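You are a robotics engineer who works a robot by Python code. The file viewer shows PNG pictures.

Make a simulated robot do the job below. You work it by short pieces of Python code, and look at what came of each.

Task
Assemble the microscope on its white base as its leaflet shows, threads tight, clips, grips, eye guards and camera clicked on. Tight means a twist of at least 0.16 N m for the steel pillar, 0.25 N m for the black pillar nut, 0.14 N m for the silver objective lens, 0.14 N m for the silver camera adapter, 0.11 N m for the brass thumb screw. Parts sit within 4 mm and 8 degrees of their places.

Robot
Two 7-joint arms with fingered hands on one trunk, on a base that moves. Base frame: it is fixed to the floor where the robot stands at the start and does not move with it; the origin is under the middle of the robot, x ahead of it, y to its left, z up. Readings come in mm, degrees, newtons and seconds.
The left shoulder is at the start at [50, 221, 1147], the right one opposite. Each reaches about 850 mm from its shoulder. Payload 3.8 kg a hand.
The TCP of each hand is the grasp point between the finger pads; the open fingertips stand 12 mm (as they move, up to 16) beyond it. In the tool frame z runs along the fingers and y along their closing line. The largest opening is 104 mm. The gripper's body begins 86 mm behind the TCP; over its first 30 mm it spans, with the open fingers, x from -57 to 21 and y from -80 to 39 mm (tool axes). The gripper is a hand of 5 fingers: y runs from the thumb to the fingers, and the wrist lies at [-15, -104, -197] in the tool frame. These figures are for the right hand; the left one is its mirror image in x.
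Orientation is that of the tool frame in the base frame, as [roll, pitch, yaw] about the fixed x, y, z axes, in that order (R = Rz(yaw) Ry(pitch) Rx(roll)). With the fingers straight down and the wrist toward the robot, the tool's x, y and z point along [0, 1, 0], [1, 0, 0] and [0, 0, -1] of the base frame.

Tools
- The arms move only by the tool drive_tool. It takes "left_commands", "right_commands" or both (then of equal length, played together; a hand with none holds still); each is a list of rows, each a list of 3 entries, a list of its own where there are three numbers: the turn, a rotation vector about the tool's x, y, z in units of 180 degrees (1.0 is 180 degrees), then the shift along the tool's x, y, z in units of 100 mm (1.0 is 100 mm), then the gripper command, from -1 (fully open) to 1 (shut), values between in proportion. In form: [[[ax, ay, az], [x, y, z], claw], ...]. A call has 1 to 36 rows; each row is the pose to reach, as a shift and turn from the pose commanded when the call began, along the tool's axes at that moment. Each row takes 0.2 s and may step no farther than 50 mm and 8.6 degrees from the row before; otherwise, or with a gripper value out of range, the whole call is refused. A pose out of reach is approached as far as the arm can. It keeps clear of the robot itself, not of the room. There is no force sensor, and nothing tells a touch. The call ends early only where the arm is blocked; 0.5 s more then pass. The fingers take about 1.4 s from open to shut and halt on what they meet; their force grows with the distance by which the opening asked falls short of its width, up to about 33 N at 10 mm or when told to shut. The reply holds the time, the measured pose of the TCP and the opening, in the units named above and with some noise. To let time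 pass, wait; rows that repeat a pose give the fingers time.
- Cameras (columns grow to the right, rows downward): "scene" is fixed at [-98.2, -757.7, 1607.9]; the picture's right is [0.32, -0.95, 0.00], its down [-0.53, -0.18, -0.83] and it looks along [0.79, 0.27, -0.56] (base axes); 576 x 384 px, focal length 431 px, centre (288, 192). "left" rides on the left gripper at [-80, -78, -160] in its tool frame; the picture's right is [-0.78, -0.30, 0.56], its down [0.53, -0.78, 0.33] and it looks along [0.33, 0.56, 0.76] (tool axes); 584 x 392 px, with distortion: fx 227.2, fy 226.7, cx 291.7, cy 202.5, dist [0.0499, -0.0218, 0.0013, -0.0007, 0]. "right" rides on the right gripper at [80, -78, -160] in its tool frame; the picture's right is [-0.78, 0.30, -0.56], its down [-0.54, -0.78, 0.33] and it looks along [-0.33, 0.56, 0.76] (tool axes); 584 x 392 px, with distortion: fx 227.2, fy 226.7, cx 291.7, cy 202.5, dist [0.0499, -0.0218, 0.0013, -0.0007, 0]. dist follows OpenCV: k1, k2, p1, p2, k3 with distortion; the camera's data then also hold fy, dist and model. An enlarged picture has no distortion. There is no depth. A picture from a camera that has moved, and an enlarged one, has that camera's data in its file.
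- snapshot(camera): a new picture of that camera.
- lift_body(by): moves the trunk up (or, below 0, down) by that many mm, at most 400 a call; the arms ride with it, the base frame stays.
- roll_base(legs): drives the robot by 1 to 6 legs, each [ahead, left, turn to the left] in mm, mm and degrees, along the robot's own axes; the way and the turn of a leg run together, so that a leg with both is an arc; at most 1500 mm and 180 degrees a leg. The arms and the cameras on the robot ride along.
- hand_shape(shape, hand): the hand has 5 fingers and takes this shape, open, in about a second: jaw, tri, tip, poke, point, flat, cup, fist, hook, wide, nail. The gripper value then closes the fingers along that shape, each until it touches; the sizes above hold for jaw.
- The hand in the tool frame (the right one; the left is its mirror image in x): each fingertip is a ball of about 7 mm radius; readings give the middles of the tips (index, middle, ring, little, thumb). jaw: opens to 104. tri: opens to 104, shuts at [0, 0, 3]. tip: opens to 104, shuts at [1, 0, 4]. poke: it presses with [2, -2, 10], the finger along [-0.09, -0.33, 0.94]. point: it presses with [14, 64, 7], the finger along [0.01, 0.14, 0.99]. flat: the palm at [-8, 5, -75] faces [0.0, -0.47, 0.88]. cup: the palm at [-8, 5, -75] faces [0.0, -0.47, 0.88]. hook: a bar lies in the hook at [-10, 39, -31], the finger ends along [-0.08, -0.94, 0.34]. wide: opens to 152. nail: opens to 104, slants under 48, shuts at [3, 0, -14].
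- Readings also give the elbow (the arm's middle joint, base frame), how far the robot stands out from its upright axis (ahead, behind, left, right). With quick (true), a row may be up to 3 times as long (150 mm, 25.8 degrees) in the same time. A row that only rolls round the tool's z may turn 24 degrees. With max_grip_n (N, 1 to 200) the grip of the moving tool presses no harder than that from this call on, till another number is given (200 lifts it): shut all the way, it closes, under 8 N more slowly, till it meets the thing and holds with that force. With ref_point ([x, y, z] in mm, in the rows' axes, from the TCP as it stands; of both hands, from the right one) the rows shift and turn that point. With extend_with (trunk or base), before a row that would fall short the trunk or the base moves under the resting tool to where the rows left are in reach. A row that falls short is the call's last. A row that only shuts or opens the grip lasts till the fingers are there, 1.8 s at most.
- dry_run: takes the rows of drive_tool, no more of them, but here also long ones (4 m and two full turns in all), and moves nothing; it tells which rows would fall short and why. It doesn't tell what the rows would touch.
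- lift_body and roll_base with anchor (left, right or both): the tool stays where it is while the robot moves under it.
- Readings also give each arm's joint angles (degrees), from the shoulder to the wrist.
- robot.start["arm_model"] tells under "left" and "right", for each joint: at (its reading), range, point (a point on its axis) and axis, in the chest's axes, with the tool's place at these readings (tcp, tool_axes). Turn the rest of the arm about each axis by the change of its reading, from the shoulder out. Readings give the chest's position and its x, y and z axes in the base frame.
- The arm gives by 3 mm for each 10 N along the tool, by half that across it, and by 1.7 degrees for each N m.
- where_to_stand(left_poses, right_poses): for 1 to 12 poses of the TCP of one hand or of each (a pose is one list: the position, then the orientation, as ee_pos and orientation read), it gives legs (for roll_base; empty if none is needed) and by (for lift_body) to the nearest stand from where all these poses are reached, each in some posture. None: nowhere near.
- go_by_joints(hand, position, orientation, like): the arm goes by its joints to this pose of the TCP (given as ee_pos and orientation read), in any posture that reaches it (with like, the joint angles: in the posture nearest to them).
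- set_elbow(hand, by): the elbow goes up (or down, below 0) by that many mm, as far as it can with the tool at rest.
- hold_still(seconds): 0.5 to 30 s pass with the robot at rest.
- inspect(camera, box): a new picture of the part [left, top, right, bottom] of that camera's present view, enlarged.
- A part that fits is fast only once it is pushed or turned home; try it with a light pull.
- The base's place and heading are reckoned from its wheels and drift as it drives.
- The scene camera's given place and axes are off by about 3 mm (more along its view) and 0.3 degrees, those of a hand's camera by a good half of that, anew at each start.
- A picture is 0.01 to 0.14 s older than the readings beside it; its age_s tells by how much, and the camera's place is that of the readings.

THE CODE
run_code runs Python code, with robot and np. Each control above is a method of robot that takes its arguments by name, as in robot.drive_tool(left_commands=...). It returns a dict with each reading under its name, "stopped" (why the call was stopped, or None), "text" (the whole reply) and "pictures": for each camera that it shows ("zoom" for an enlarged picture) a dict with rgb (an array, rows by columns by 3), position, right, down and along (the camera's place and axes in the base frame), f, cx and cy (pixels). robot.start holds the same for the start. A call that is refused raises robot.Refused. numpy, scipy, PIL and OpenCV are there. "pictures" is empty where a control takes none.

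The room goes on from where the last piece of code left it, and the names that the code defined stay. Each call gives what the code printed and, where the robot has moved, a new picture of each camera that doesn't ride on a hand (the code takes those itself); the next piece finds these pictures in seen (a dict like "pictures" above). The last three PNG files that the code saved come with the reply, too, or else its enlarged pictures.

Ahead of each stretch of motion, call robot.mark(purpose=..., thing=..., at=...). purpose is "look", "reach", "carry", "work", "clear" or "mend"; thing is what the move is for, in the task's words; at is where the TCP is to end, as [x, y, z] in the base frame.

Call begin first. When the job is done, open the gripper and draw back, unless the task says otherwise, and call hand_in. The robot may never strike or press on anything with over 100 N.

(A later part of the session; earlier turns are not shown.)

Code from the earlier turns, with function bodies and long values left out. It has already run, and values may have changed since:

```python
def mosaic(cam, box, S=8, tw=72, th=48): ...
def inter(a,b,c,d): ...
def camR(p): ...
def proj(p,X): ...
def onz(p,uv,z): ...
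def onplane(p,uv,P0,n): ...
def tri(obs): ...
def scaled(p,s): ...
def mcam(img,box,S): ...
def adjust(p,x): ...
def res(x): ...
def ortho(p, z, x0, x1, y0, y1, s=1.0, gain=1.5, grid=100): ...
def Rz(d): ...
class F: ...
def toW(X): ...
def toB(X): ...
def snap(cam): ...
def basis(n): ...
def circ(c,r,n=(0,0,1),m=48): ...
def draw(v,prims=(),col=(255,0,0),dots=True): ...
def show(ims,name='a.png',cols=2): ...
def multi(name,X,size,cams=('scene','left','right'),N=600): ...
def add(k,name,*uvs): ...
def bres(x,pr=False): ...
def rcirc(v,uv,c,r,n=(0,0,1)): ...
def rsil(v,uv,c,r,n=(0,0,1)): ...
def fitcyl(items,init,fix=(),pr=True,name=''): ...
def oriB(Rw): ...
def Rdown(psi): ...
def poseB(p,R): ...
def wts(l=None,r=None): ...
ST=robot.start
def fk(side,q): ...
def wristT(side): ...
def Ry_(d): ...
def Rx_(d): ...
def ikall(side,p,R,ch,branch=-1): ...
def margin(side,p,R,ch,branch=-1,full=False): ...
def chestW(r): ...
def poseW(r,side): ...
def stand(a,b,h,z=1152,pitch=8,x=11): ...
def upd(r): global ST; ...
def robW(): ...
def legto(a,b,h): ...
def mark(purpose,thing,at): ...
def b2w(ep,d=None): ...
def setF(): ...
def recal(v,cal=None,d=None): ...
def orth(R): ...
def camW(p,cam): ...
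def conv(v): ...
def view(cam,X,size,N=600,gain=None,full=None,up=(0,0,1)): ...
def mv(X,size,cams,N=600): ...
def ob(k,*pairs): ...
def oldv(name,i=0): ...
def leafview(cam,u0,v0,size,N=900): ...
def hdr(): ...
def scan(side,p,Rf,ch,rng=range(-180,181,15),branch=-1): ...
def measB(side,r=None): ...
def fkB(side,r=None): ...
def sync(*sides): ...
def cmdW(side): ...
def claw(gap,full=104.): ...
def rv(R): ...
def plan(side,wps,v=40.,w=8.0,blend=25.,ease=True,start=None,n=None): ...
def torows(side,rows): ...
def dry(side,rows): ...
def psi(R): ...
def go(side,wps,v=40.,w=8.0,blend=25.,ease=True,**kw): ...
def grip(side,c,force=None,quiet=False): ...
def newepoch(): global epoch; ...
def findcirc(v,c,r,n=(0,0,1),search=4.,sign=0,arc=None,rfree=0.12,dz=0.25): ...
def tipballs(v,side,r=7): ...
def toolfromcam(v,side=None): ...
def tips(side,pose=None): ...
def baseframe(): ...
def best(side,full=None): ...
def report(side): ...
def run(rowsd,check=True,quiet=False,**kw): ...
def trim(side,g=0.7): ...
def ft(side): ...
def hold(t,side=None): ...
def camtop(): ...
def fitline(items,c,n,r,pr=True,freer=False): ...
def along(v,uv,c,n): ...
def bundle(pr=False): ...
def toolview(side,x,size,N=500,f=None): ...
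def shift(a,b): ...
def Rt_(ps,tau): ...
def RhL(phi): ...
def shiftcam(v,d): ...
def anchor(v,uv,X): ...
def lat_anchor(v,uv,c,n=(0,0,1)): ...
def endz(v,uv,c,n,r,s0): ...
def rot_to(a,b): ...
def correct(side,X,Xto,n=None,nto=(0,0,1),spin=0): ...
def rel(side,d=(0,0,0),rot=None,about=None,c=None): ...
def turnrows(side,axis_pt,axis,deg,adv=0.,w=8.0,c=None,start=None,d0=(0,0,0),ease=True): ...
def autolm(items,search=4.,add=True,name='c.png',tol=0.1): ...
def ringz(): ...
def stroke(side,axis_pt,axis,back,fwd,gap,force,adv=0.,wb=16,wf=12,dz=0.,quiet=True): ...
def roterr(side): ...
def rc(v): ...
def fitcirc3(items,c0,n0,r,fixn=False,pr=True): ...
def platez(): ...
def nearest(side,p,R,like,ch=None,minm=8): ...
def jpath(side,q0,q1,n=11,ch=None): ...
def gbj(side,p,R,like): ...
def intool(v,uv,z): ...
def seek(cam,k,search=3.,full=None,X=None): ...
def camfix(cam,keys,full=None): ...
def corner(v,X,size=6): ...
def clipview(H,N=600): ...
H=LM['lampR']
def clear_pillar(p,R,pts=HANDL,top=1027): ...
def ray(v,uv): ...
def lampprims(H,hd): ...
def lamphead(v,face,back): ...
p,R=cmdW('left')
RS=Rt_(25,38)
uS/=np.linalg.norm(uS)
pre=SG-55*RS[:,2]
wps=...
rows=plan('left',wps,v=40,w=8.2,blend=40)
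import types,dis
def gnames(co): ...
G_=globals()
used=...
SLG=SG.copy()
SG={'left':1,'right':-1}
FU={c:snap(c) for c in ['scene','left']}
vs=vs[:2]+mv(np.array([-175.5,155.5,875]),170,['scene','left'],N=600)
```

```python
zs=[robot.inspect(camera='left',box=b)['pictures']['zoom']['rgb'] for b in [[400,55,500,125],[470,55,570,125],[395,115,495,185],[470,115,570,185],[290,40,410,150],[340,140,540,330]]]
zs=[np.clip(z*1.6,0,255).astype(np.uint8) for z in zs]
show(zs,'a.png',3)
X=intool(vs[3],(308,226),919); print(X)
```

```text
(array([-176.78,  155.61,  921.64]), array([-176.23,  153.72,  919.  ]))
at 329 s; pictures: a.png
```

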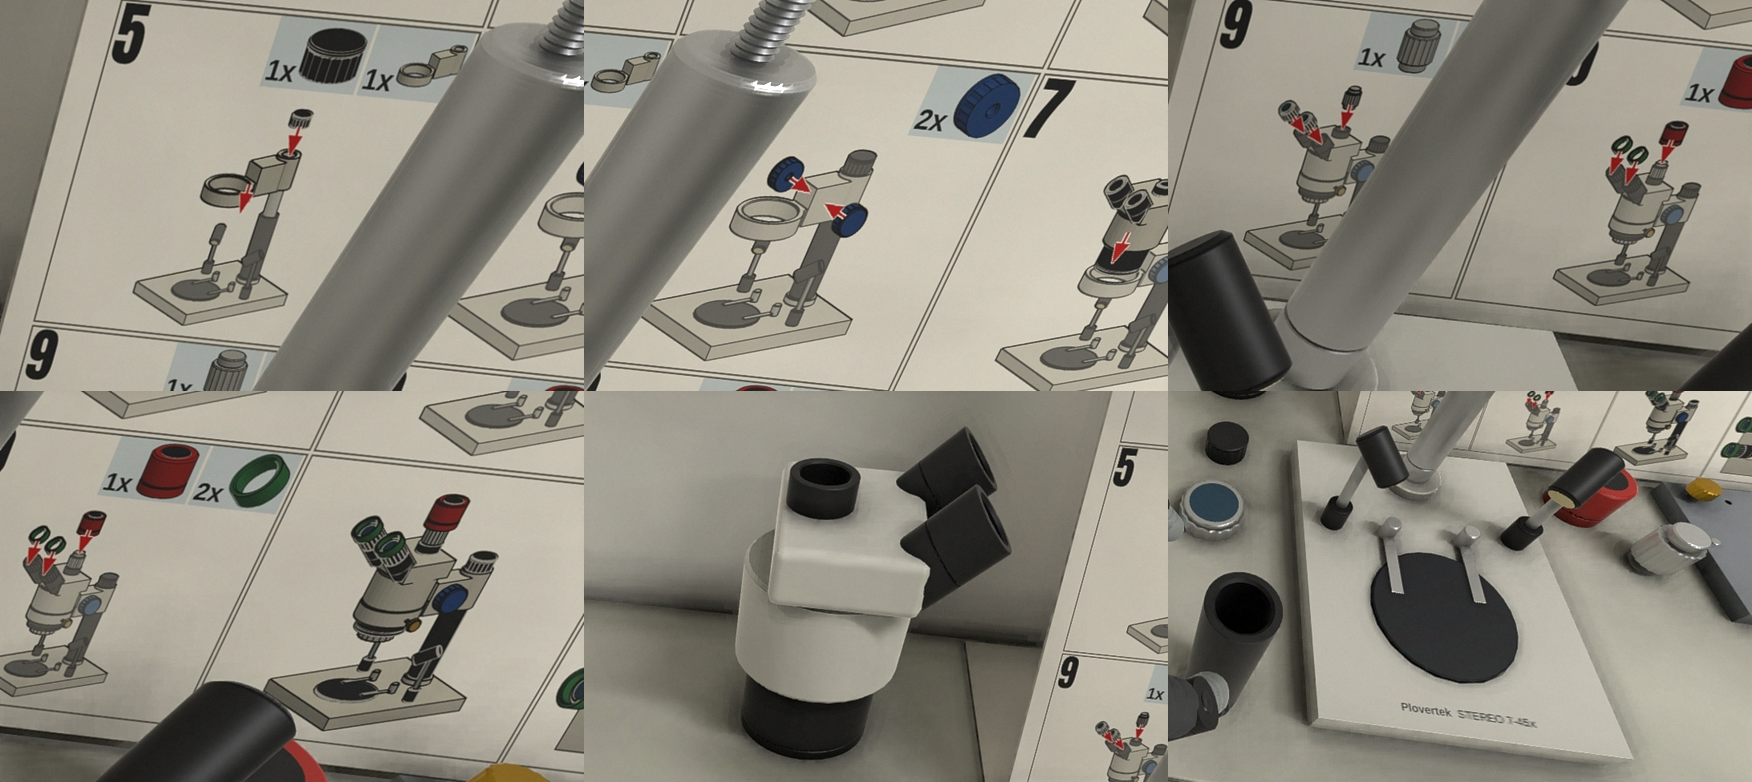

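```python
SLG=np.array([-176.5,155.3,900.5])-2*uS
mark('reach','black sleeve',SLG)
go('left',[(SLG,RS,claw(54))],v=22)
grip('left',1,12); print(ft('left'))
mark('carry','black sleeve',[7,5,940])
go('left',[(SLG+[0,0,30],RS,None)],v=14); print(ft('left'))
FU={c:snap(c) for c in ['scene','left']}
c0=np.array([-176.5,155.3,949])
vs=mv(c0-[0,0,55],170,['scene','left'],N=800)
show([draw(v,[circ(c0,17.7),circ(c0-[0,0,118],17.7)]) for v in vs],'b.png',2)
```

```text
left t=330.2 cmd [-177.35  157.11  900.5 ] psi 25.0 | read [-1.01 -0.76 -2.  ] cam [-1.01 -0.42 -2.63] fk [-0.59 -1.45 -1.8 ] rot [-0.05 -0.09 -0.12] gap 53.4 q [81.7, 111.4, -95.9, 113.2, 125.2, -23.1, 5.1] [' [60.0, 0.0]']
left t=331.9 cmd [-177.35  157.11  900.5 ] psi 25.0 | read [-1.31 -0.48 -2.2 ] cam [-1.27 -0.24 -2.93] fk [-0.64 -1.27 -1.86] rot [-0.11 -0.04 -0.04] gap 29.3 q [81.6, 111.4, -95.8, 113.2, 125.1, -23.1, 5.2] [' [60.0, 0.0]']
[ -9.1  20.1   4.2   9.4  22.    3.   24.9  -6.5 -60.5   0.1 -22.7   2.8]
left t=333.1 cmd [-177.35  157.11  930.5 ] psi 25.0 | read [-0.48  0.43 -1.3 ] cam [-1.84 -0.31 -0.84] fk [-0.75  0.5  -0.69] rot [ 0.02 -0.05 -0.11] gap 28.5 q [80.8, 113.5, -90.2, 114.6, 123.2, -27.1, 9.5] [' [70.0, -160.0]']
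[ -9.1  20.1   4.2   9.4  22.    3.   24.5  -5.3 -65.1   0.1 -22.7   2.8]
at 333 s; pictures: scene, b.png
```

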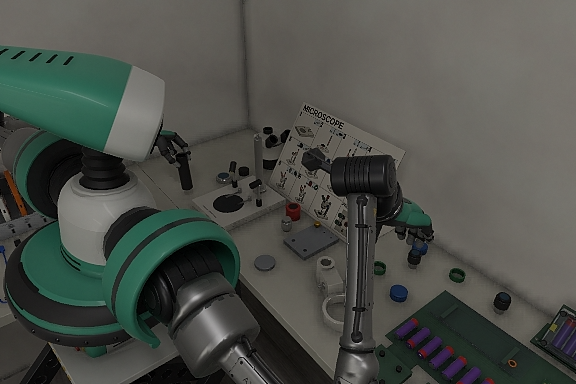

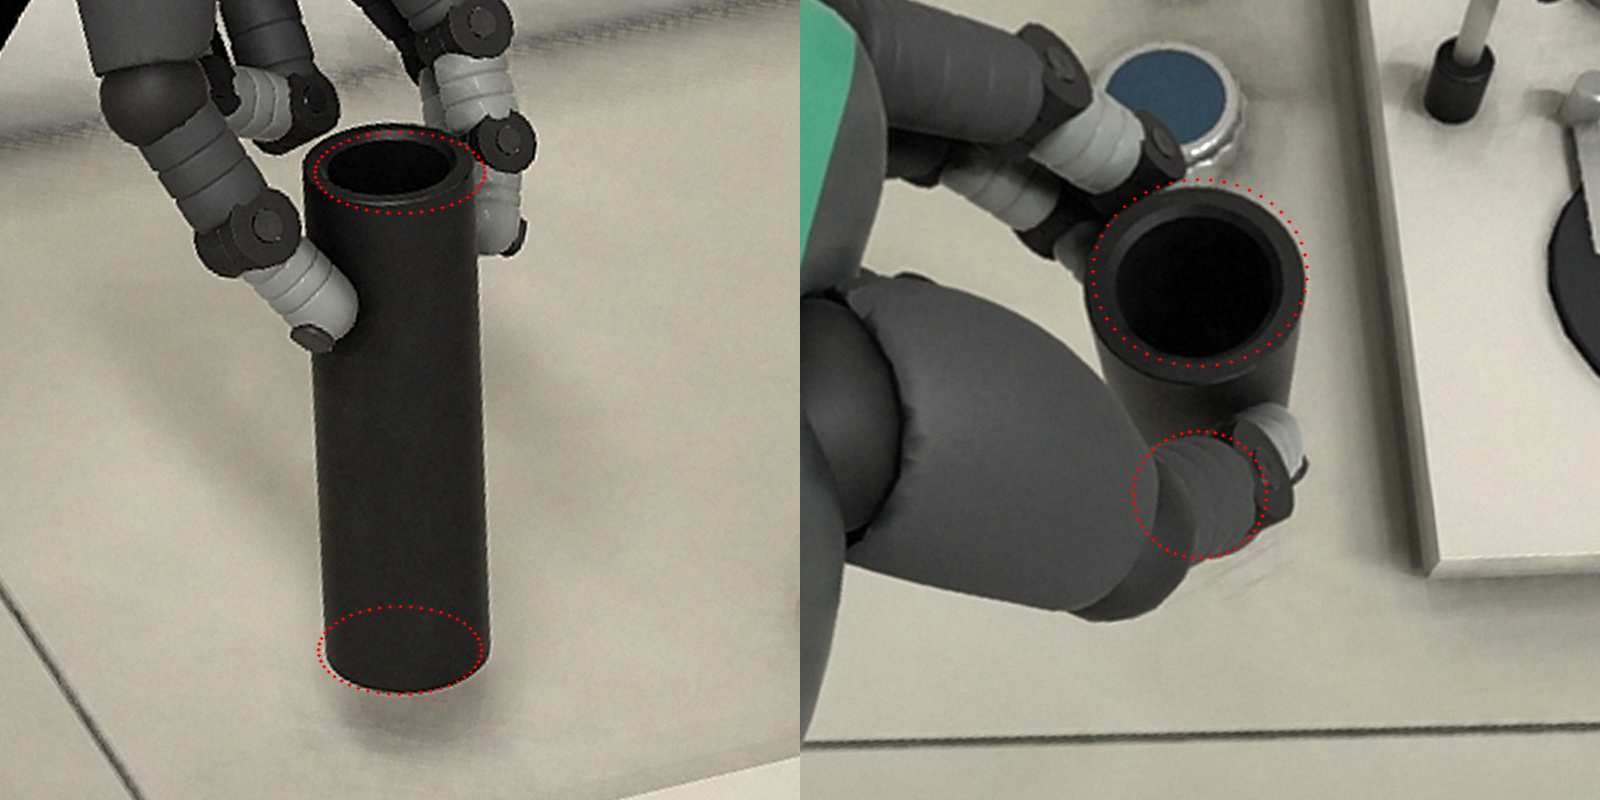

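```python
def edgepts(v,c,n,r,ss,search=3.0):
    """silhouette points of a cylinder found by gradient search; returns list of (v,uv)"""
    from scipy.ndimage import map_coordinates as mc_, gaussian_filter as gf_
    g=gf_(v['rgb'].astype(float),(1.2,1.2,0)); out=[]; n=np.array(n,float)/np.linalg.norm(n)
    for s,sd in ss:
        X=np.array(c)+s*n; e=X-v['position']; t=np.cross(e,n); t/=np.linalg.norm(t)
        ds=np.arange(r-search,r+search,.05); uv=proj(v,X+sd*ds[:,None]*t)-.5
        I=np.stack([mc_(g[...,k],[uv[:,1],uv[:,0]],order=1,mode='nearest') for k in range(3)],1); gr=np.linalg.norm(np.gradient(I,axis=0),axis=1)
        i=np.argmax(gr); out.append((v,tuple(uv[i]+.5)))
    return out
top=tri([(vs[0],(388,166)),(vs[1],(395,286))]); print(top)
it=edgepts(vs[0],top[0],[0,0,-1],17.7,[(s,sd) for s in (70,85,100,110) for sd in(-1,1)],search=5)+[(vs[0],(305,200))]+edgepts(vs[1],top[0],[0,0,-1],17.7,[(22,1),(35,1),(22,-1),(35,-1)],search=3)
print([np.round(i[1]) for i in it])
r_=fitline(it,top[0],np.array([0,0,1.]),17.7,freer=True)
vz=mv(top[0]-[0,0,20],80,['left'],N=800)[0]
show([draw(vz,[circ(top[0],17.7)])],'b.png')
```

```text
(array([-179.49,  156.16,  950.22]), array([0.72, 0.72]))
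[array([484., 456.]), array([316., 457.]), array([486., 516.]), array([319., 517.]), array([488., 576.]), array([322., 576.]), array([489., 615.]), array([323., 615.]), array([305, 200]), array([295., 342.]), array([303., 372.]), array([498., 340.]), array([494., 370.])]
line [-178.25  157.21  950.22] [-0.01  0.06  1.  ] 17.97 res [-0.13 -0.09 -0.05 -0.15 -0.11 -0.21 -0.15 -0.04 -0.2   0.09  0.53  0.46  0.05]
at 333 s; pictures: b.png
```

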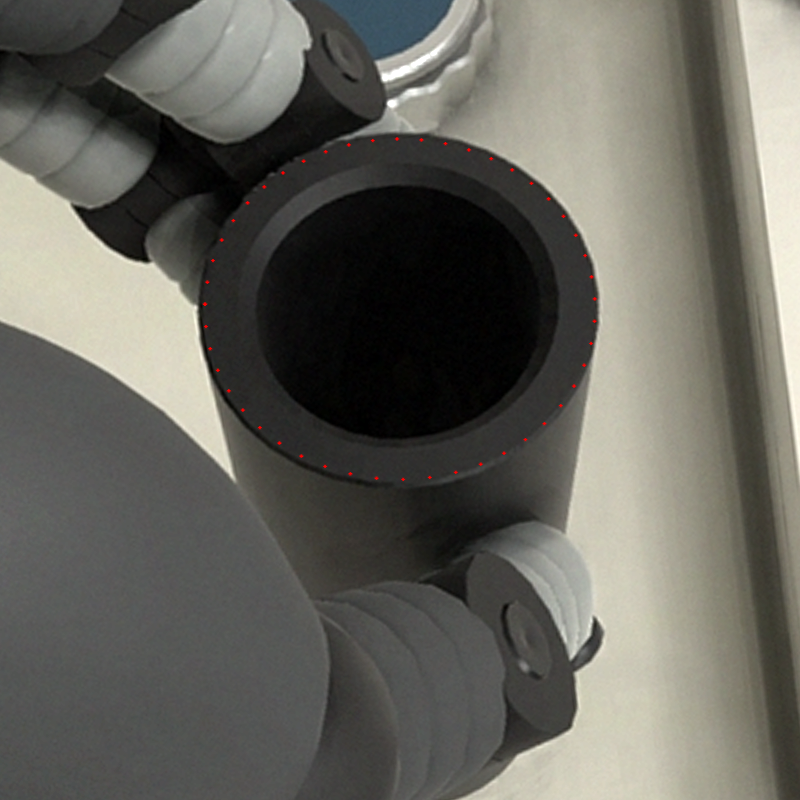

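```python
n=np.array([-0.01,0.055,1.]); n/=np.linalg.norm(n); bot=np.array([-178.8,156.8,950.2])-118*n
PA2=np.array([7.5,4.5])
pT,RT=correct('left',bot,np.r_[PA2,1035],n)
p,R=cmdW('left')
go('left',[(p+[10,-10,130],None,None),(pT+[-60,50,6],RT,None),(pT,RT,None)],v=[35,40,22],blend=40)
print(toW(ST['left_elbow']))
FU={c:snap(c) for c in ['scene','left','right']}
vs=mv(np.r_[PA2,1070],190,['scene','left'],N=900)
show([draw(v,[circ(np.r_[PA2,1035],17.7),circ(np.r_[PA2,1153],17.7),circ(np.r_[PA2,1012.4],12.4),circ(np.r_[PA2,834.5],12.4)]) for v in vs],'b.png',2); show([FU['left']],'a.png')
```

```text
left t=336.3 cmd [   8.76    5.89 1133.33] psi 25.0 | read [ 1.31 -0.96 -0.93] cam [ 1.2  -1.78 -1.44] fk [ 0.96 -0.29 -1.77] rot [0.04 0.05 0.27] gap 27.2 q [83.7, 65.9, -50.4, 101.3, 76.2, -69.3, 63.8] [' [130.0, -120.0]']
[-408.24  179.94 1136.7 ]
at 336 s; pictures: scene, b.png, a.png
```

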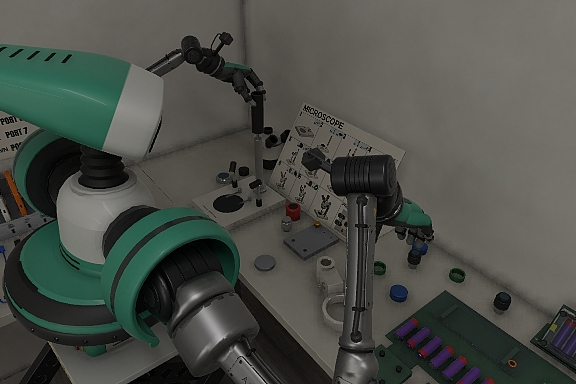

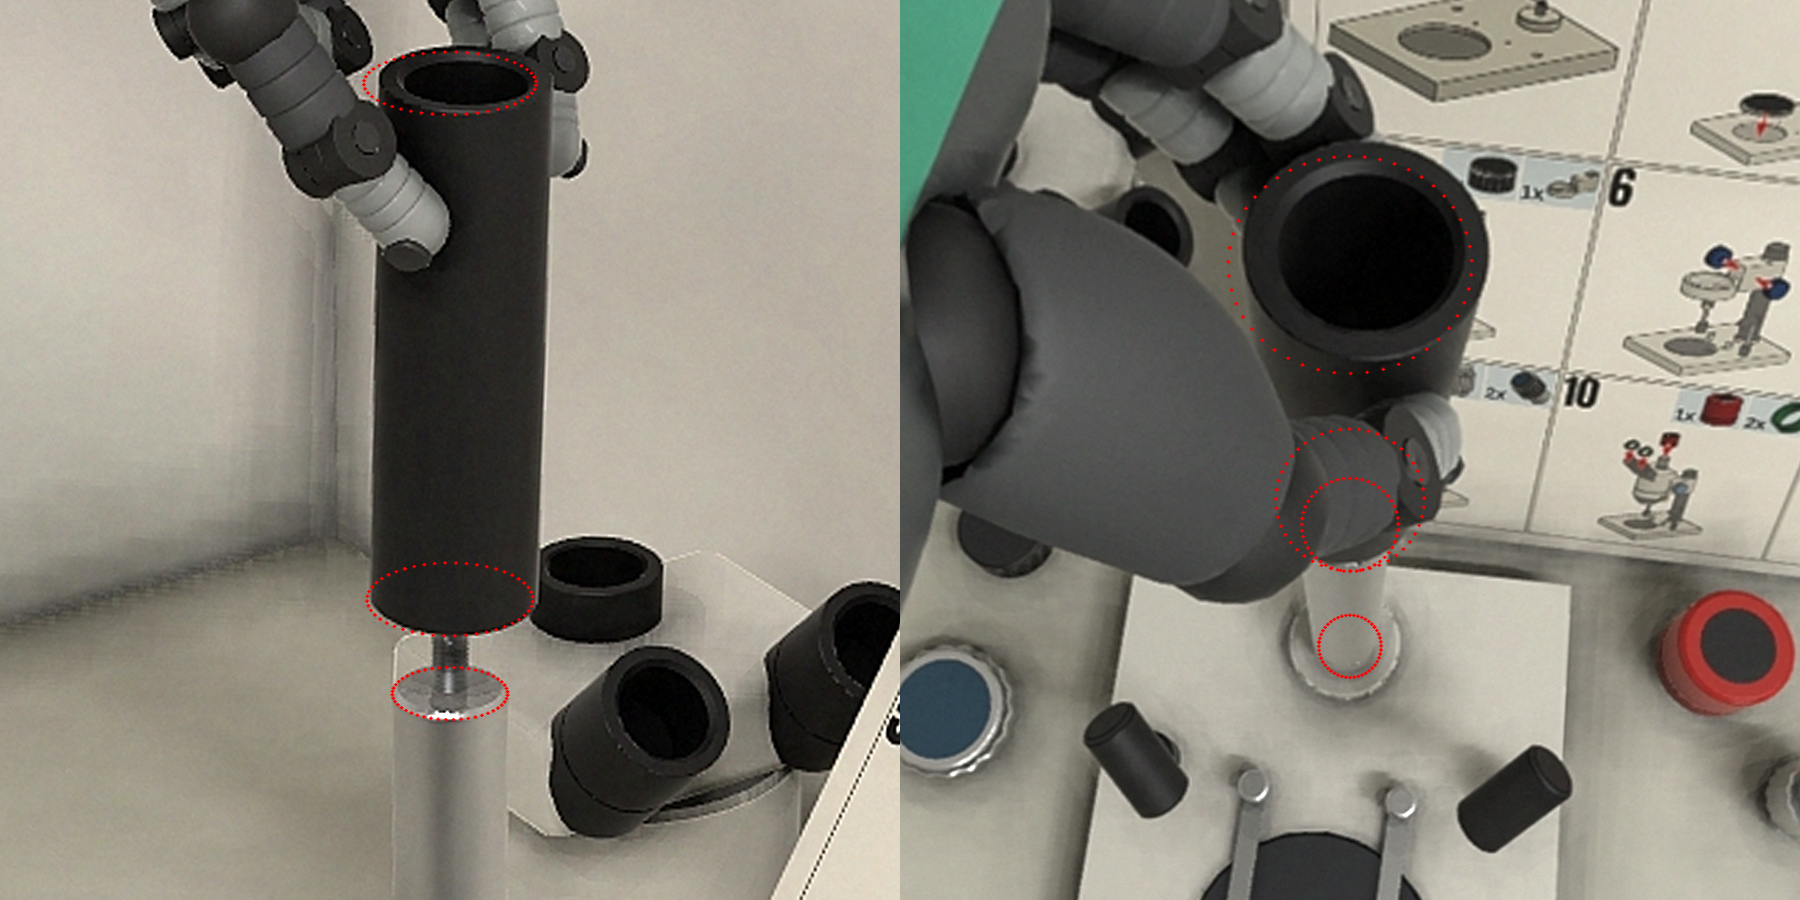

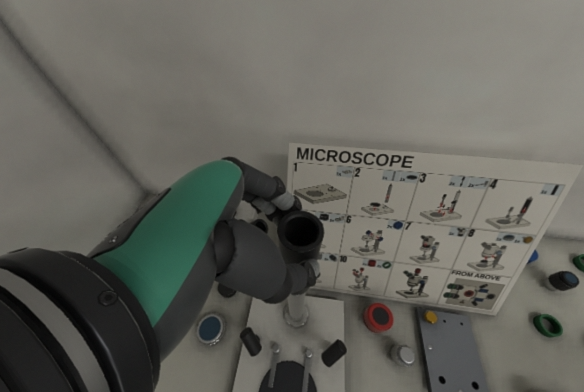

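```python
vL=view('left',np.r_[PA2,1125],90,N=900,full=FU['left']); vS=vs[0]
vP=view('left',np.r_[PA2,870],70,N=600,full=FU['left'])
pit=edgepts(vP,np.r_[PA2,835],[0,0,1],12.4,[(s,sd) for s in (15,35,60,80) for sd in(-1,1)],search=3.5)
offs=[]
for v_,uv in pit:
    o,d=ray(v_,uv); t=np.cross(d,[0,0,1]); t/=np.linalg.norm(t); offs.append((o-np.r_[PA2,0])@t)
print(np.round(offs,1),t)
lat=np.mean(offs); dsh=-lat*t; print('pillar lateral',lat)
vL2=shiftcam(vL,dsh*.6)
tp0=np.r_[PA2,1153]+[2,-2,0]
cL=findcirc(vL2,tp0,17.9,search=3); print(cL)
it=edgepts(vS,tp0,[0,0,-1],17.8,[(s,sd) for s in (55,70,85,100) for sd in(-1,1)],search=4)+edgepts(vL2,tp0,[0,0,-1],17.8,[(14,1),(22,1),(14,-1),(22,-1),(30,-1),(38,-1)],search=2.5)
print([np.round(i[1]) for i in it])
show([draw(vL2,[circ(tp0,17.9)]+[onplane(i[0],i[1],tp0,vL2['along']) for i in it if i[0] is vL2]),draw(vP,[onplane(i[0],i[1],np.r_[PA2,870],vP['along']) for i in pit])],'b.png')
```

```text
[-14.4  10.3 -14.3  10.2 -14.2  14.4 -14.3  11.1] [-0.01 -1.    0.  ]
pillar lateral -1.401952678731715
(array([   9.98,    1.66, 1153.  ]), np.float64(18.033444591583585), 0.0973523473307931)
[array([546., 330.]), array([375., 329.]), array([544., 395.]), array([374., 395.]), array([541., 460.]), array([372., 460.]), array([539., 524.]), array([372., 524.]), array([286., 368.]), array([308., 405.]), array([669., 373.]), array([659., 410.]), array([648., 444.]), array([639., 476.])]
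at 336 s; pictures: b.png
```

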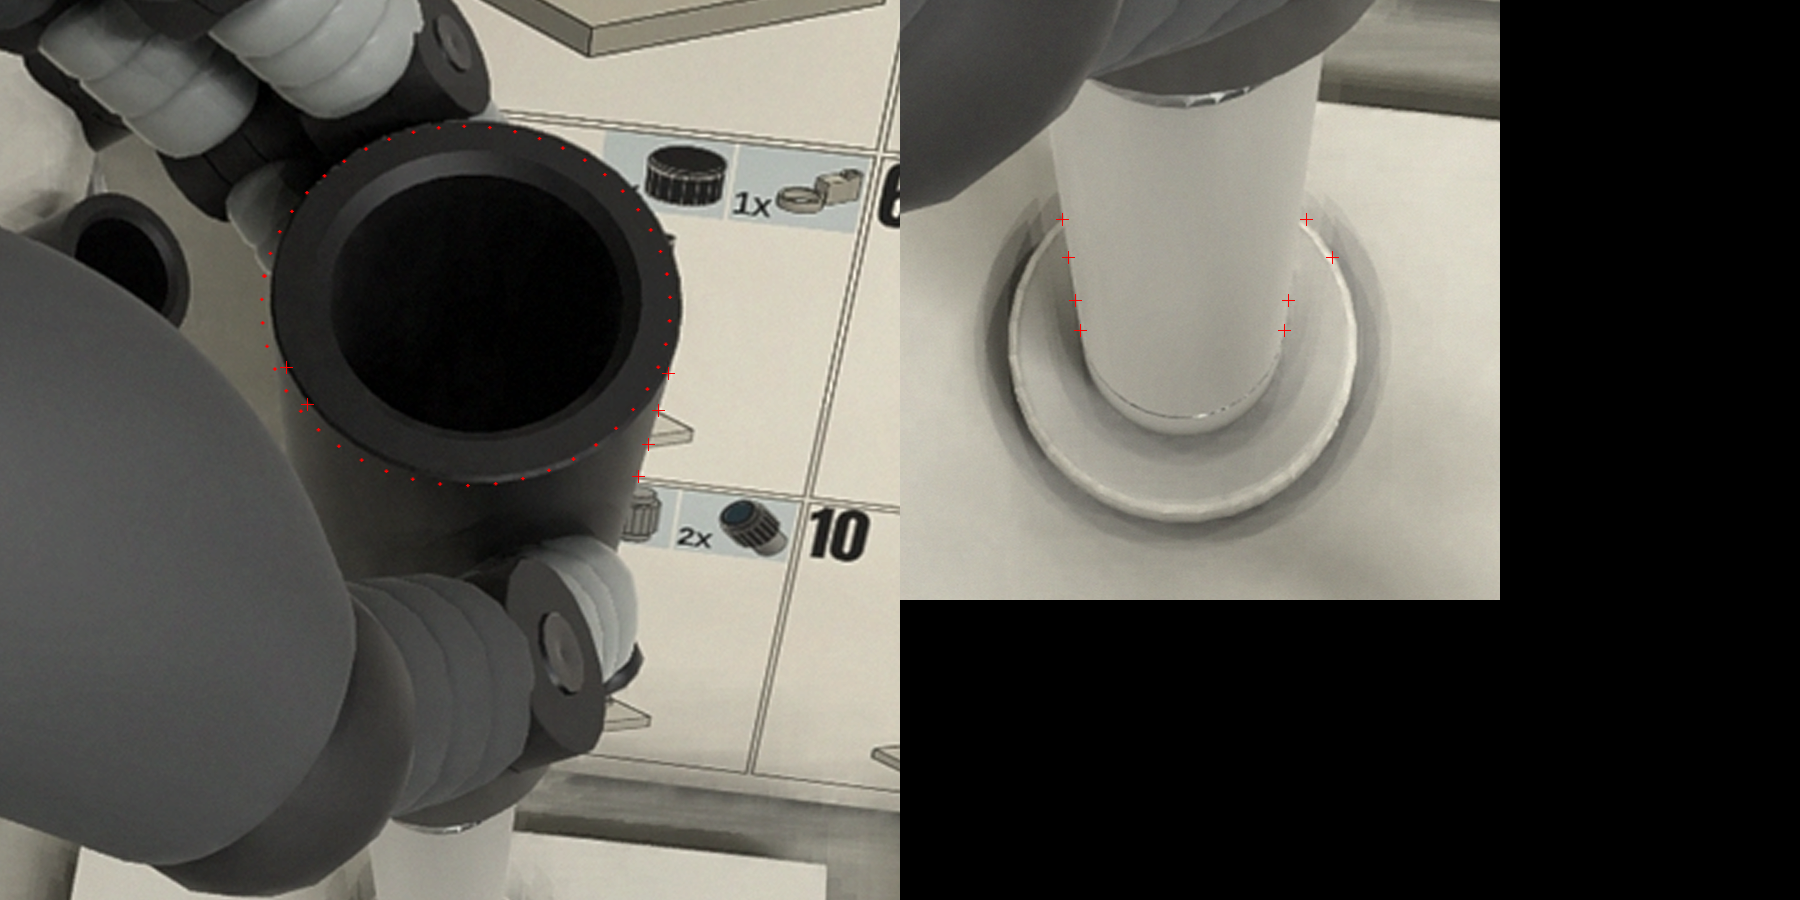

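```python
vL3=shiftcam(vL,np.array([0,-2.0,0]))
ptsL=[(vL3,i[1]) for i in it[10:]]+[(vL3,(277,370)),(vL3,(283,420)),(vL3,(287,455))]
pS=edgepts(vS,np.r_[PA2,1012],[0,0,-1],12.4,[(s,sd) for s in (12,25,35) for sd in(-1,1)],search=2)
def latoff(v,uv,c):
    o,d=ray(v,uv); t=np.cross(d,[0,0,1]); t/=np.linalg.norm(t); e=np.r_[c[:2],0]-o; s=(e[:2]@d[:2])/(d[:2]@d[:2]); return (o-np.r_[c[:2],0])@t,o[2]+s*d[2]
print('pillar scene',[np.round(latoff(*q,PA2),1) for q in pS])
print('sleeve scene',[np.round(latoff(*q,PA2),1) for q in it[:8]])
print('sleeve left',[np.round(latoff(*q,PA2),1) for q in ptsL])
print(vS['right'],vL['right'])
tc=tri([(vS,(464,78)),(vL3,(476,302))]); print(tc)
r_=fitline(it[:8]+ptsL+[(vL3,(271,300)),(vL3,(681,300))],tc[0],np.array([0,0,1.]),17.9)
```

```text
pillar scene [array([  12.3, 1000.1]), array([ -12.2, 1000.1]), array([ 12.3, 987.1]), array([-12.6, 987.1]), array([ 12.6, 977.1]), array([-12.6, 977.1])]
sleeve scene [array([  20. , 1097.9]), array([ -15.7, 1097.9]), array([  19.8, 1082.9]), array([ -16. , 1082.9]), array([  19.3, 1067.9]), array([ -16.4, 1067.9]), array([  18.9, 1052.9]), array([ -16.6, 1052.9])]
sleeve left [array([  21.6, 1151.7]), array([  21.5, 1144.1]), array([  21.1, 1136.4]), array([  20.9, 1128.7]), array([ -13.7, 1147.3]), array([ -14. , 1137.1]), array([ -14.2, 1129.3])]
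[ 0.84 -0.55  0.  ] [ 0.12 -0.99  0.  ]
(array([   8.08,    0.28, 1155.3 ]), array([0.07, 0.07]))
line [   9.58    0.58 1155.3 ] [ 0.02 -0.02  1.  ] 17.9 res [-0.22  0.11 -0.05 -0.06 -0.13 -0.03 -0.06 -0.3   0.16  0.14 -0.06 -0.16 -0.05 -0.05 -0.03 -0.26 -0.36]
at 336 s; pictures: none, as the robot has not moved
```

```python
n=np.array([0.016,-0.02,1.]); n/=np.linalg.norm(n); bot=np.array([9.2,0.5,1155.3])-118*n; print(bot)
pT,RT=correct('left',bot,np.r_[PA2,1015.5],n)
go('left',[(pT,RT,None)],v=9)
FU={c:snap(c) for c in ['scene','left']}
vS=view('scene',np.r_[PA2,1030],90,N=700,full=FU['scene']); vL=view('left',np.r_[PA2,1090],130,N=700,full=FU['left'])
print('pillar',[np.round(latoff(*q,PA2),1) for q in edgepts(vS,np.r_[PA2,1012],[0,0,-1],12.4,[(s,sd) for s in (12,20) for sd in(-1,1)],search=2)])
print('sleeve',[np.round(latoff(*q,PA2),1) for q in edgepts(vS,np.r_[PA2,1016],[0,0,1],17.8,[(s,sd) for s in (25,55) for sd in(-1,1)],search=3)])
show([draw(vS,[circ(np.r_[PA2,1015.5],17.8)]),draw(vL,[circ(np.r_[PA2,1133.5],17.9),circ(np.r_[PA2,834.5],21.5)])],'b.png')
```

```text
[   7.31    2.86 1037.34]
left t=337.3 cmd [   7.41    9.45 1111.43] psi 25.0 | read [ 0.72 -0.88 -1.23] cam [-0.12 -1.13 -0.68] fk [ 1.25 -0.04 -0.7 ] rot [ 0.15 -0.03  0.06] gap 27.2 q [79.7, 68.7, -50.3, 103.1, 76.8, -64.0, 63.6] [' [130.0, -120.0]']
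pillar [array([  12.2, 1000.1]), array([ -12.1, 1000.1]), array([ 10.8, 992.1]), array([-11.8, 992.1])]
sleeve [array([ -17.5, 1041.1]), array([  18.4, 1041.1]), array([ -17.7, 1071.1]), array([  17.7, 1071.1])]
at 337 s; pictures: scene, b.png
```

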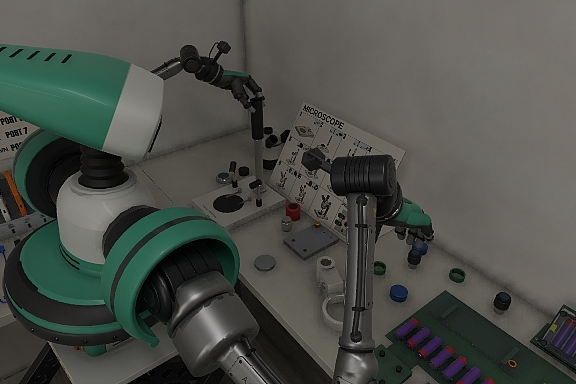

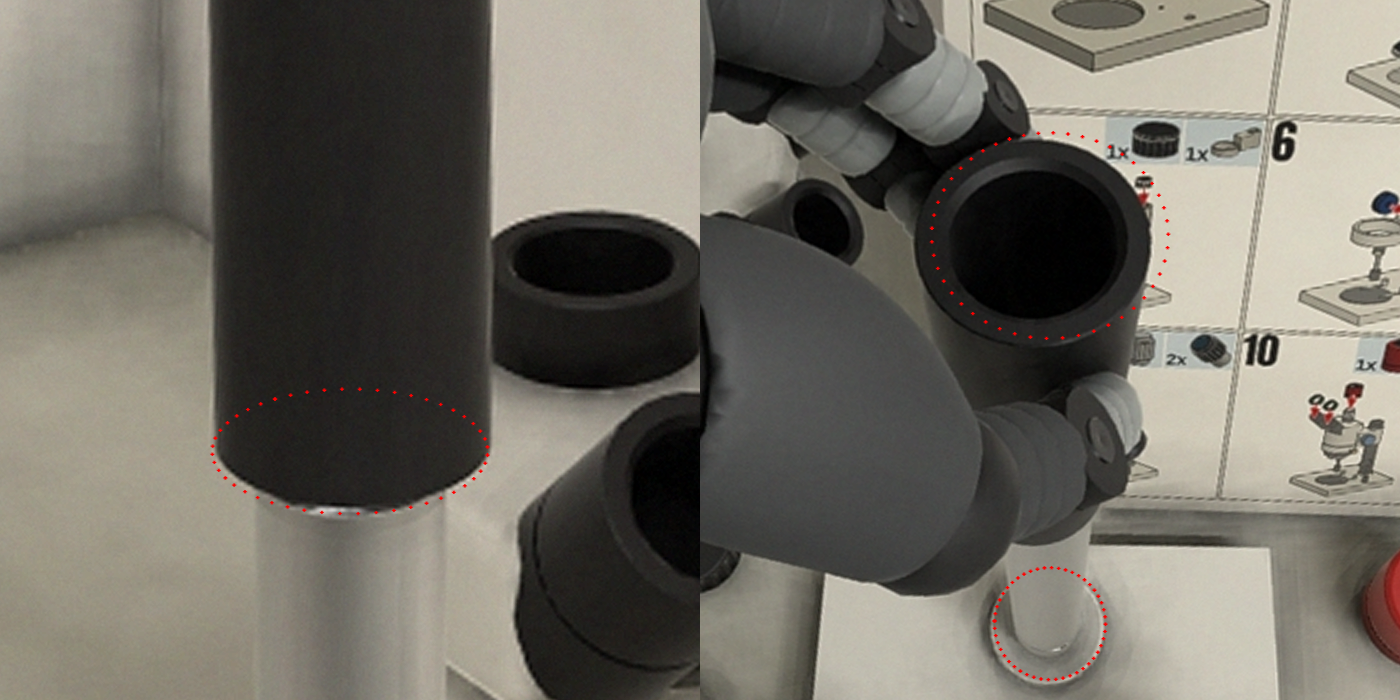

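```python
p,R=cmdW('left')
go('left',[(p+[-0.4,-0.6,-1],R,None),(p+[-0.4,-0.6,-13],R,None)],v=[2,3],blend=0); print(ft('left'))
FU={c:snap(c) for c in ['scene','left']}
vS=view('scene',np.r_[PA2,1060],160,N=700,full=FU['scene']); vL=view('left',np.r_[PA2,1080],130,N=700,full=FU['left'])
show([draw(vS,[circ(np.r_[PA2,1002.5],17.8),circ(np.r_[PA2,1120.5],17.8)]),draw(vL,[circ(np.r_[PA2,1120.5],17.9),circ(np.r_[PA2,834.5],21.5)])],'b.png')
```

```text
left t=339.0 cmd [   7.01    8.85 1098.43] psi 25.0 | read [ 0.48  0.13 -1.53] cam [ 0.41 -1.42 -1.59] fk [ 0.34  0.24 -0.92] rot [0.17 0.11 0.05] gap 28.2 q [77.9, 69.7, -50.6, 104.2, 76.3, -62.1, 63.9] [' [140.0, -130.0]']
[ -8.9  20.3   3.8   9.6  21.5   4.6  24.5  -5.3 -65.1  -0.2 -23.4   3. ]
at 339 s; pictures: scene, b.png
```

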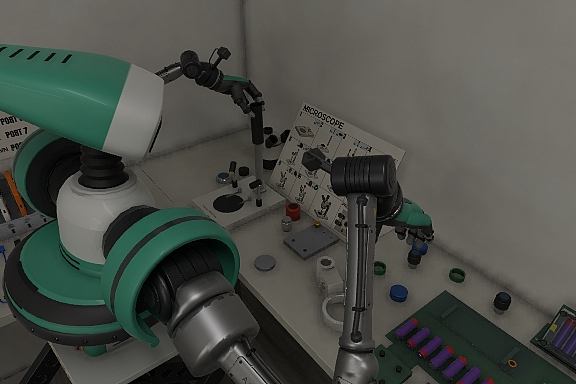

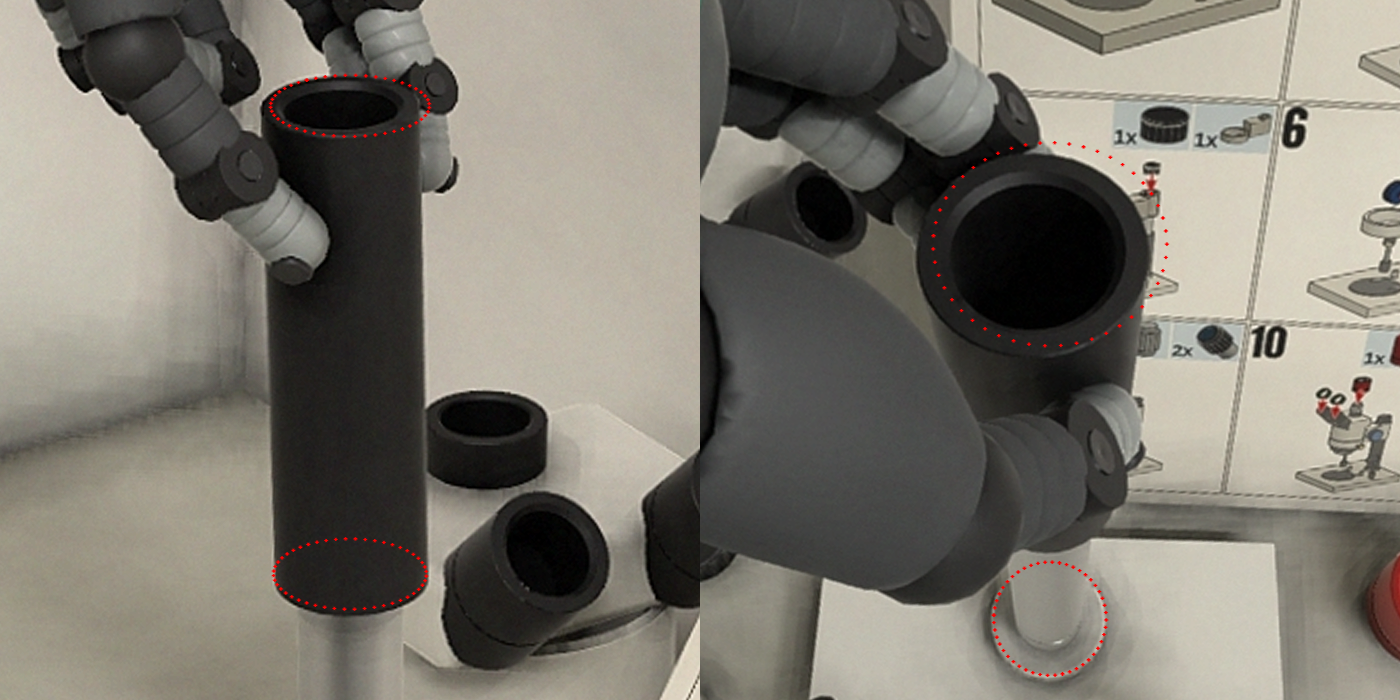

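```python
p,R=cmdW('left'); p1=p+[0.8,-1.7,0]
go('left',[(p1+[0,0,-8],R,None),(p1+[0,0,-45],R,None),(p1+[0,0,-160],R,None)],v=[4,9,16],blend=0); print(ft('left'))
FU={c:snap(c) for c in ['scene','left']}
vS=view('scene',np.r_[PA2,920],240,N=800,full=FU['scene']); vL=view('left',np.r_[PA2,930],200,N=800,full=FU['left'])
show([draw(v,[circ(np.r_[PA2,841.5],17.8),circ(np.r_[PA2,959.5],17.8),circ(np.r_[PA2,1012.4],12.4)]) for v in(vS,vL)],'b.png')
```

```text
left t=342.5 cmd [  7.81   7.15 938.43] psi 25.0 | read [ 0.76  0.39 -2.13] cam [ 0.09 -0.07 -1.47] fk [ 1.13 -0.55 -1.95] rot [0.14 0.04 0.08] gap 28.3 q [62.5, 72.4, -59.8, 105.6, 64.2, -39.9, 69.1] [' [20.0, -160.0]']
[ -9.2  19.1   3.4  10.1  21.3   4.   24.5  -5.3 -65.1  -0.2 -23.4   3. ]
at 342 s; pictures: scene, b.png
```

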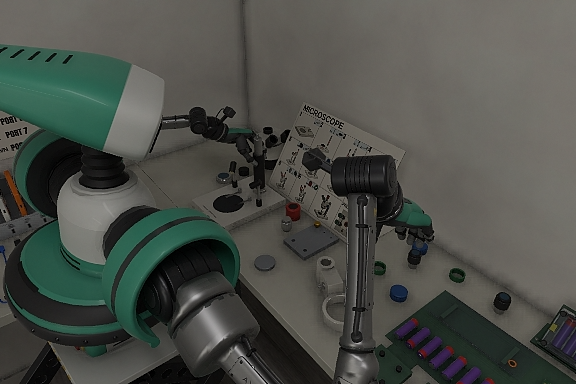

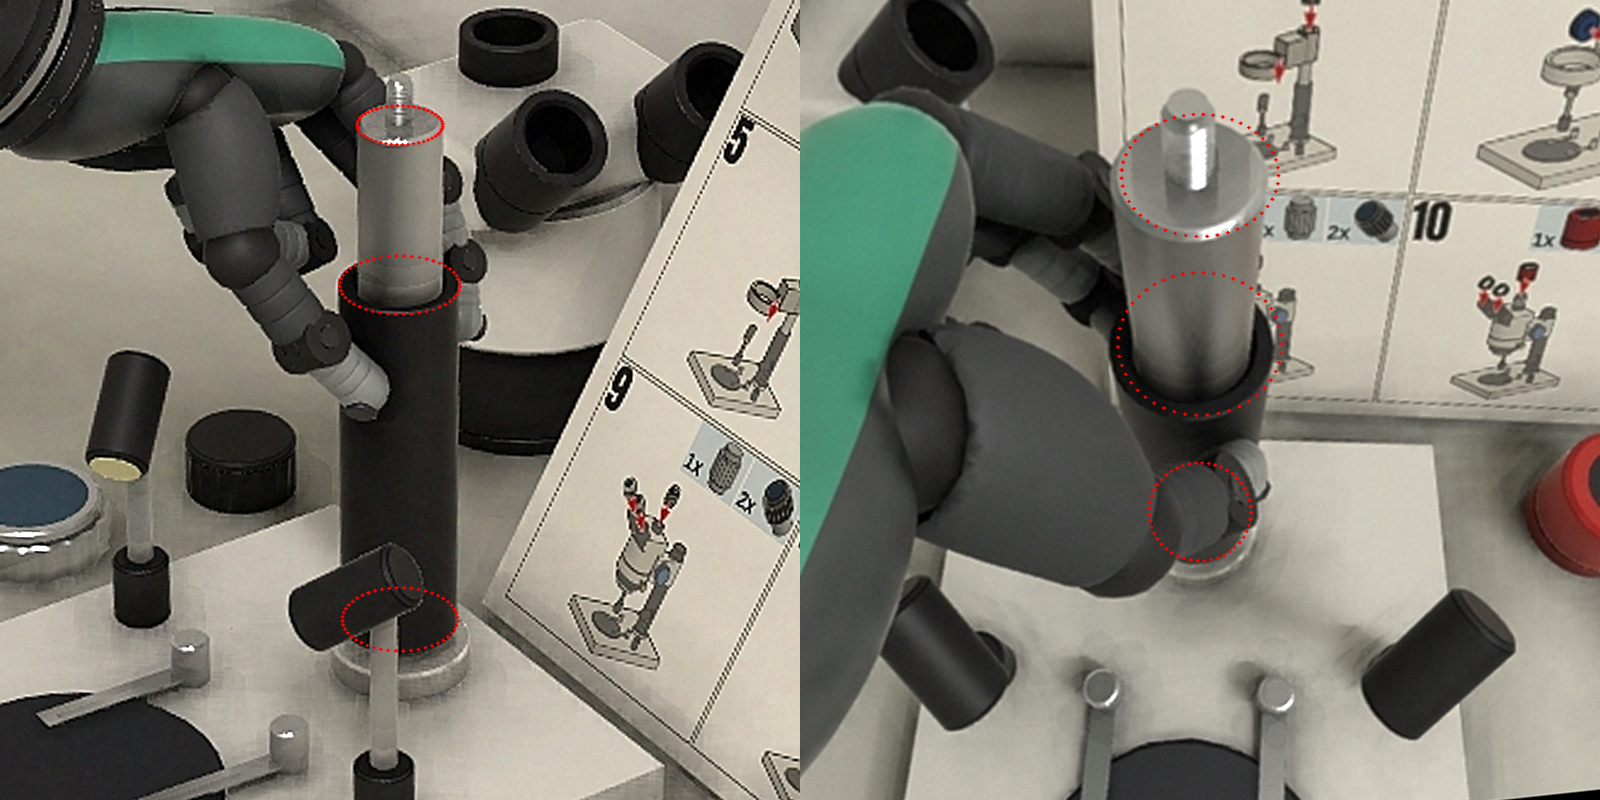

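```python
p,R=cmdW('left')
go('left',[(p+[0,0,-6],R,None)],v=4)
p,R=cmdW('left')
uB=np.array([-44,-110,0.]); uB/=np.linalg.norm(uB); BT=np.array([-75,-405,861.])
gB=BT+40*uB; gB[2]=925; RB=Rdown(-22)
mark('clear','black sleeve',p-65*R[:,2])
r0=[(p,R,claw(58))]+plan('left',[(p-65*R[:,2],R,claw(60))],v=25,start=(p,R,claw(58)))
run({'left':r0})
FU={c:snap(c) for c in ['scene','left']}
vS=view('scene',np.r_[PA2,920],240,N=700,full=FU['scene'])
mark('reach','focus arm',gB)
wps=[(np.array([-100,40,1030.]),Rt_(15,28),claw(60)),(np.array([-130,-120,1030.]),Rt_(0,12),claw(60)),(gB+[0,40,50],Rdown(-20),claw(60)),(gB,RB,claw(60))]
rows=plan('left',wps,v=42,w=8,blend=50); print(len(rows),min(clear_pillar(r[0],r[1]).min() for r in rows))
run({'left':rows})
FU={c:snap(c) for c in ['scene','left','right']}
vs=mv(BT+55*uB-[0,0,25],210,['left','right'],N=700)
show([draw(vS,[circ(np.r_[PA2,834.5],17.8),circ(np.r_[PA2,952.5],17.8)])]+[draw(v,[circ(BT,22),circ([-119,-515,825],47)]) for v in vs]+[FU['left']],'b.png')
```

```text
left t=343.2 cmd [  7.81   7.15 932.43] psi 25.0 | read [ 1.26  0.   -0.53] cam [-0.01 -1.43 -0.89] fk [ 1.04 -2.13  0.4 ] rot [ 0.13 -0.07  0.01] gap 28.3 q [62.0, 72.2, -59.9, 105.6, 63.5, -39.3, 69.5] [' [20.0, -160.0]']
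left t=345.9 cmd [ -9.42  41.61 984.78] psi 25.0 | read [ 0.65  0.16 -1.88] cam [ 0.89  0.6  -0.89] fk [ 0.67 -0.35 -1.52] rot [0.21 0.05 0.13] gap 58.7 q [64.5, 78.9, -56.1, 106.8, 75.5, -42.6, 61.2] [' [20.0, -160.0]']
17 84.27622258401004
left t=349.8 cmd [ -89.86 -442.14  925.  ] psi -22.0 | read [ 1.37 -0.99  1.2 ] cam [ 0.09 -2.12  0.12] fk [ 0.81 -0.23  1.38] rot [ 0.21 -0.15  0.05] gap 58.7 q [84.0, 4.1, -81.7, 96.3, 44.0, -81.1, 62.4] [' [120.0, -70.0]']
at 350 s; pictures: scene, b.png
```

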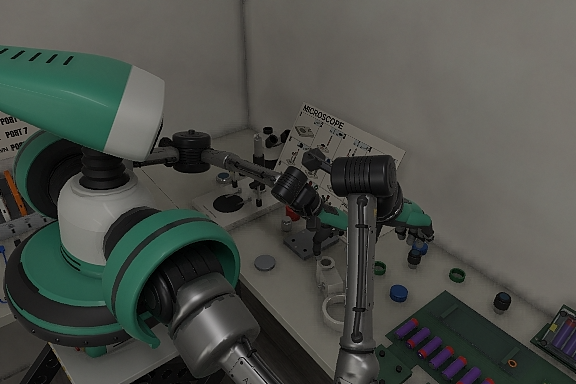

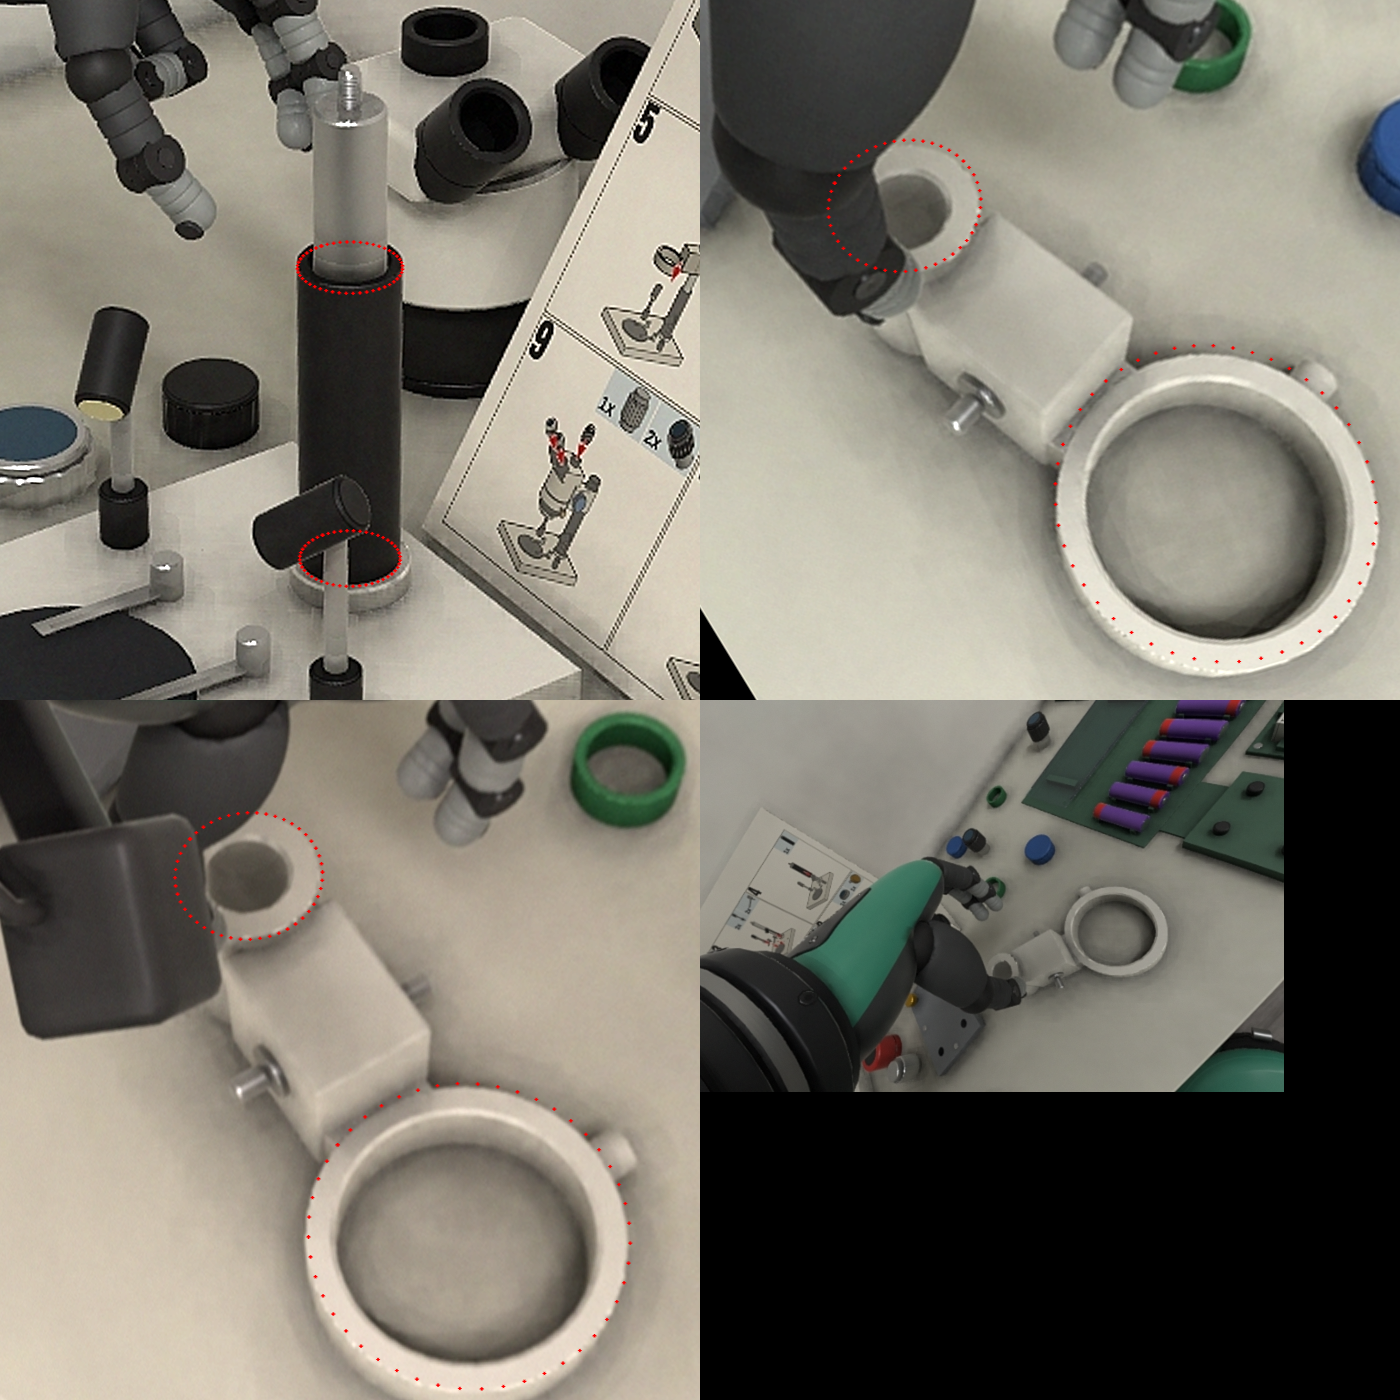

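```python
vb=mv(BT+45*uB-[0,0,20],110,['left','right','scene'],N=650)+mv(np.array([-105,-520,820.]),140,['left','right','scene'],N=650)
show(vb,'b.png',3)
```

```text
at 350 s; pictures: b.png
```

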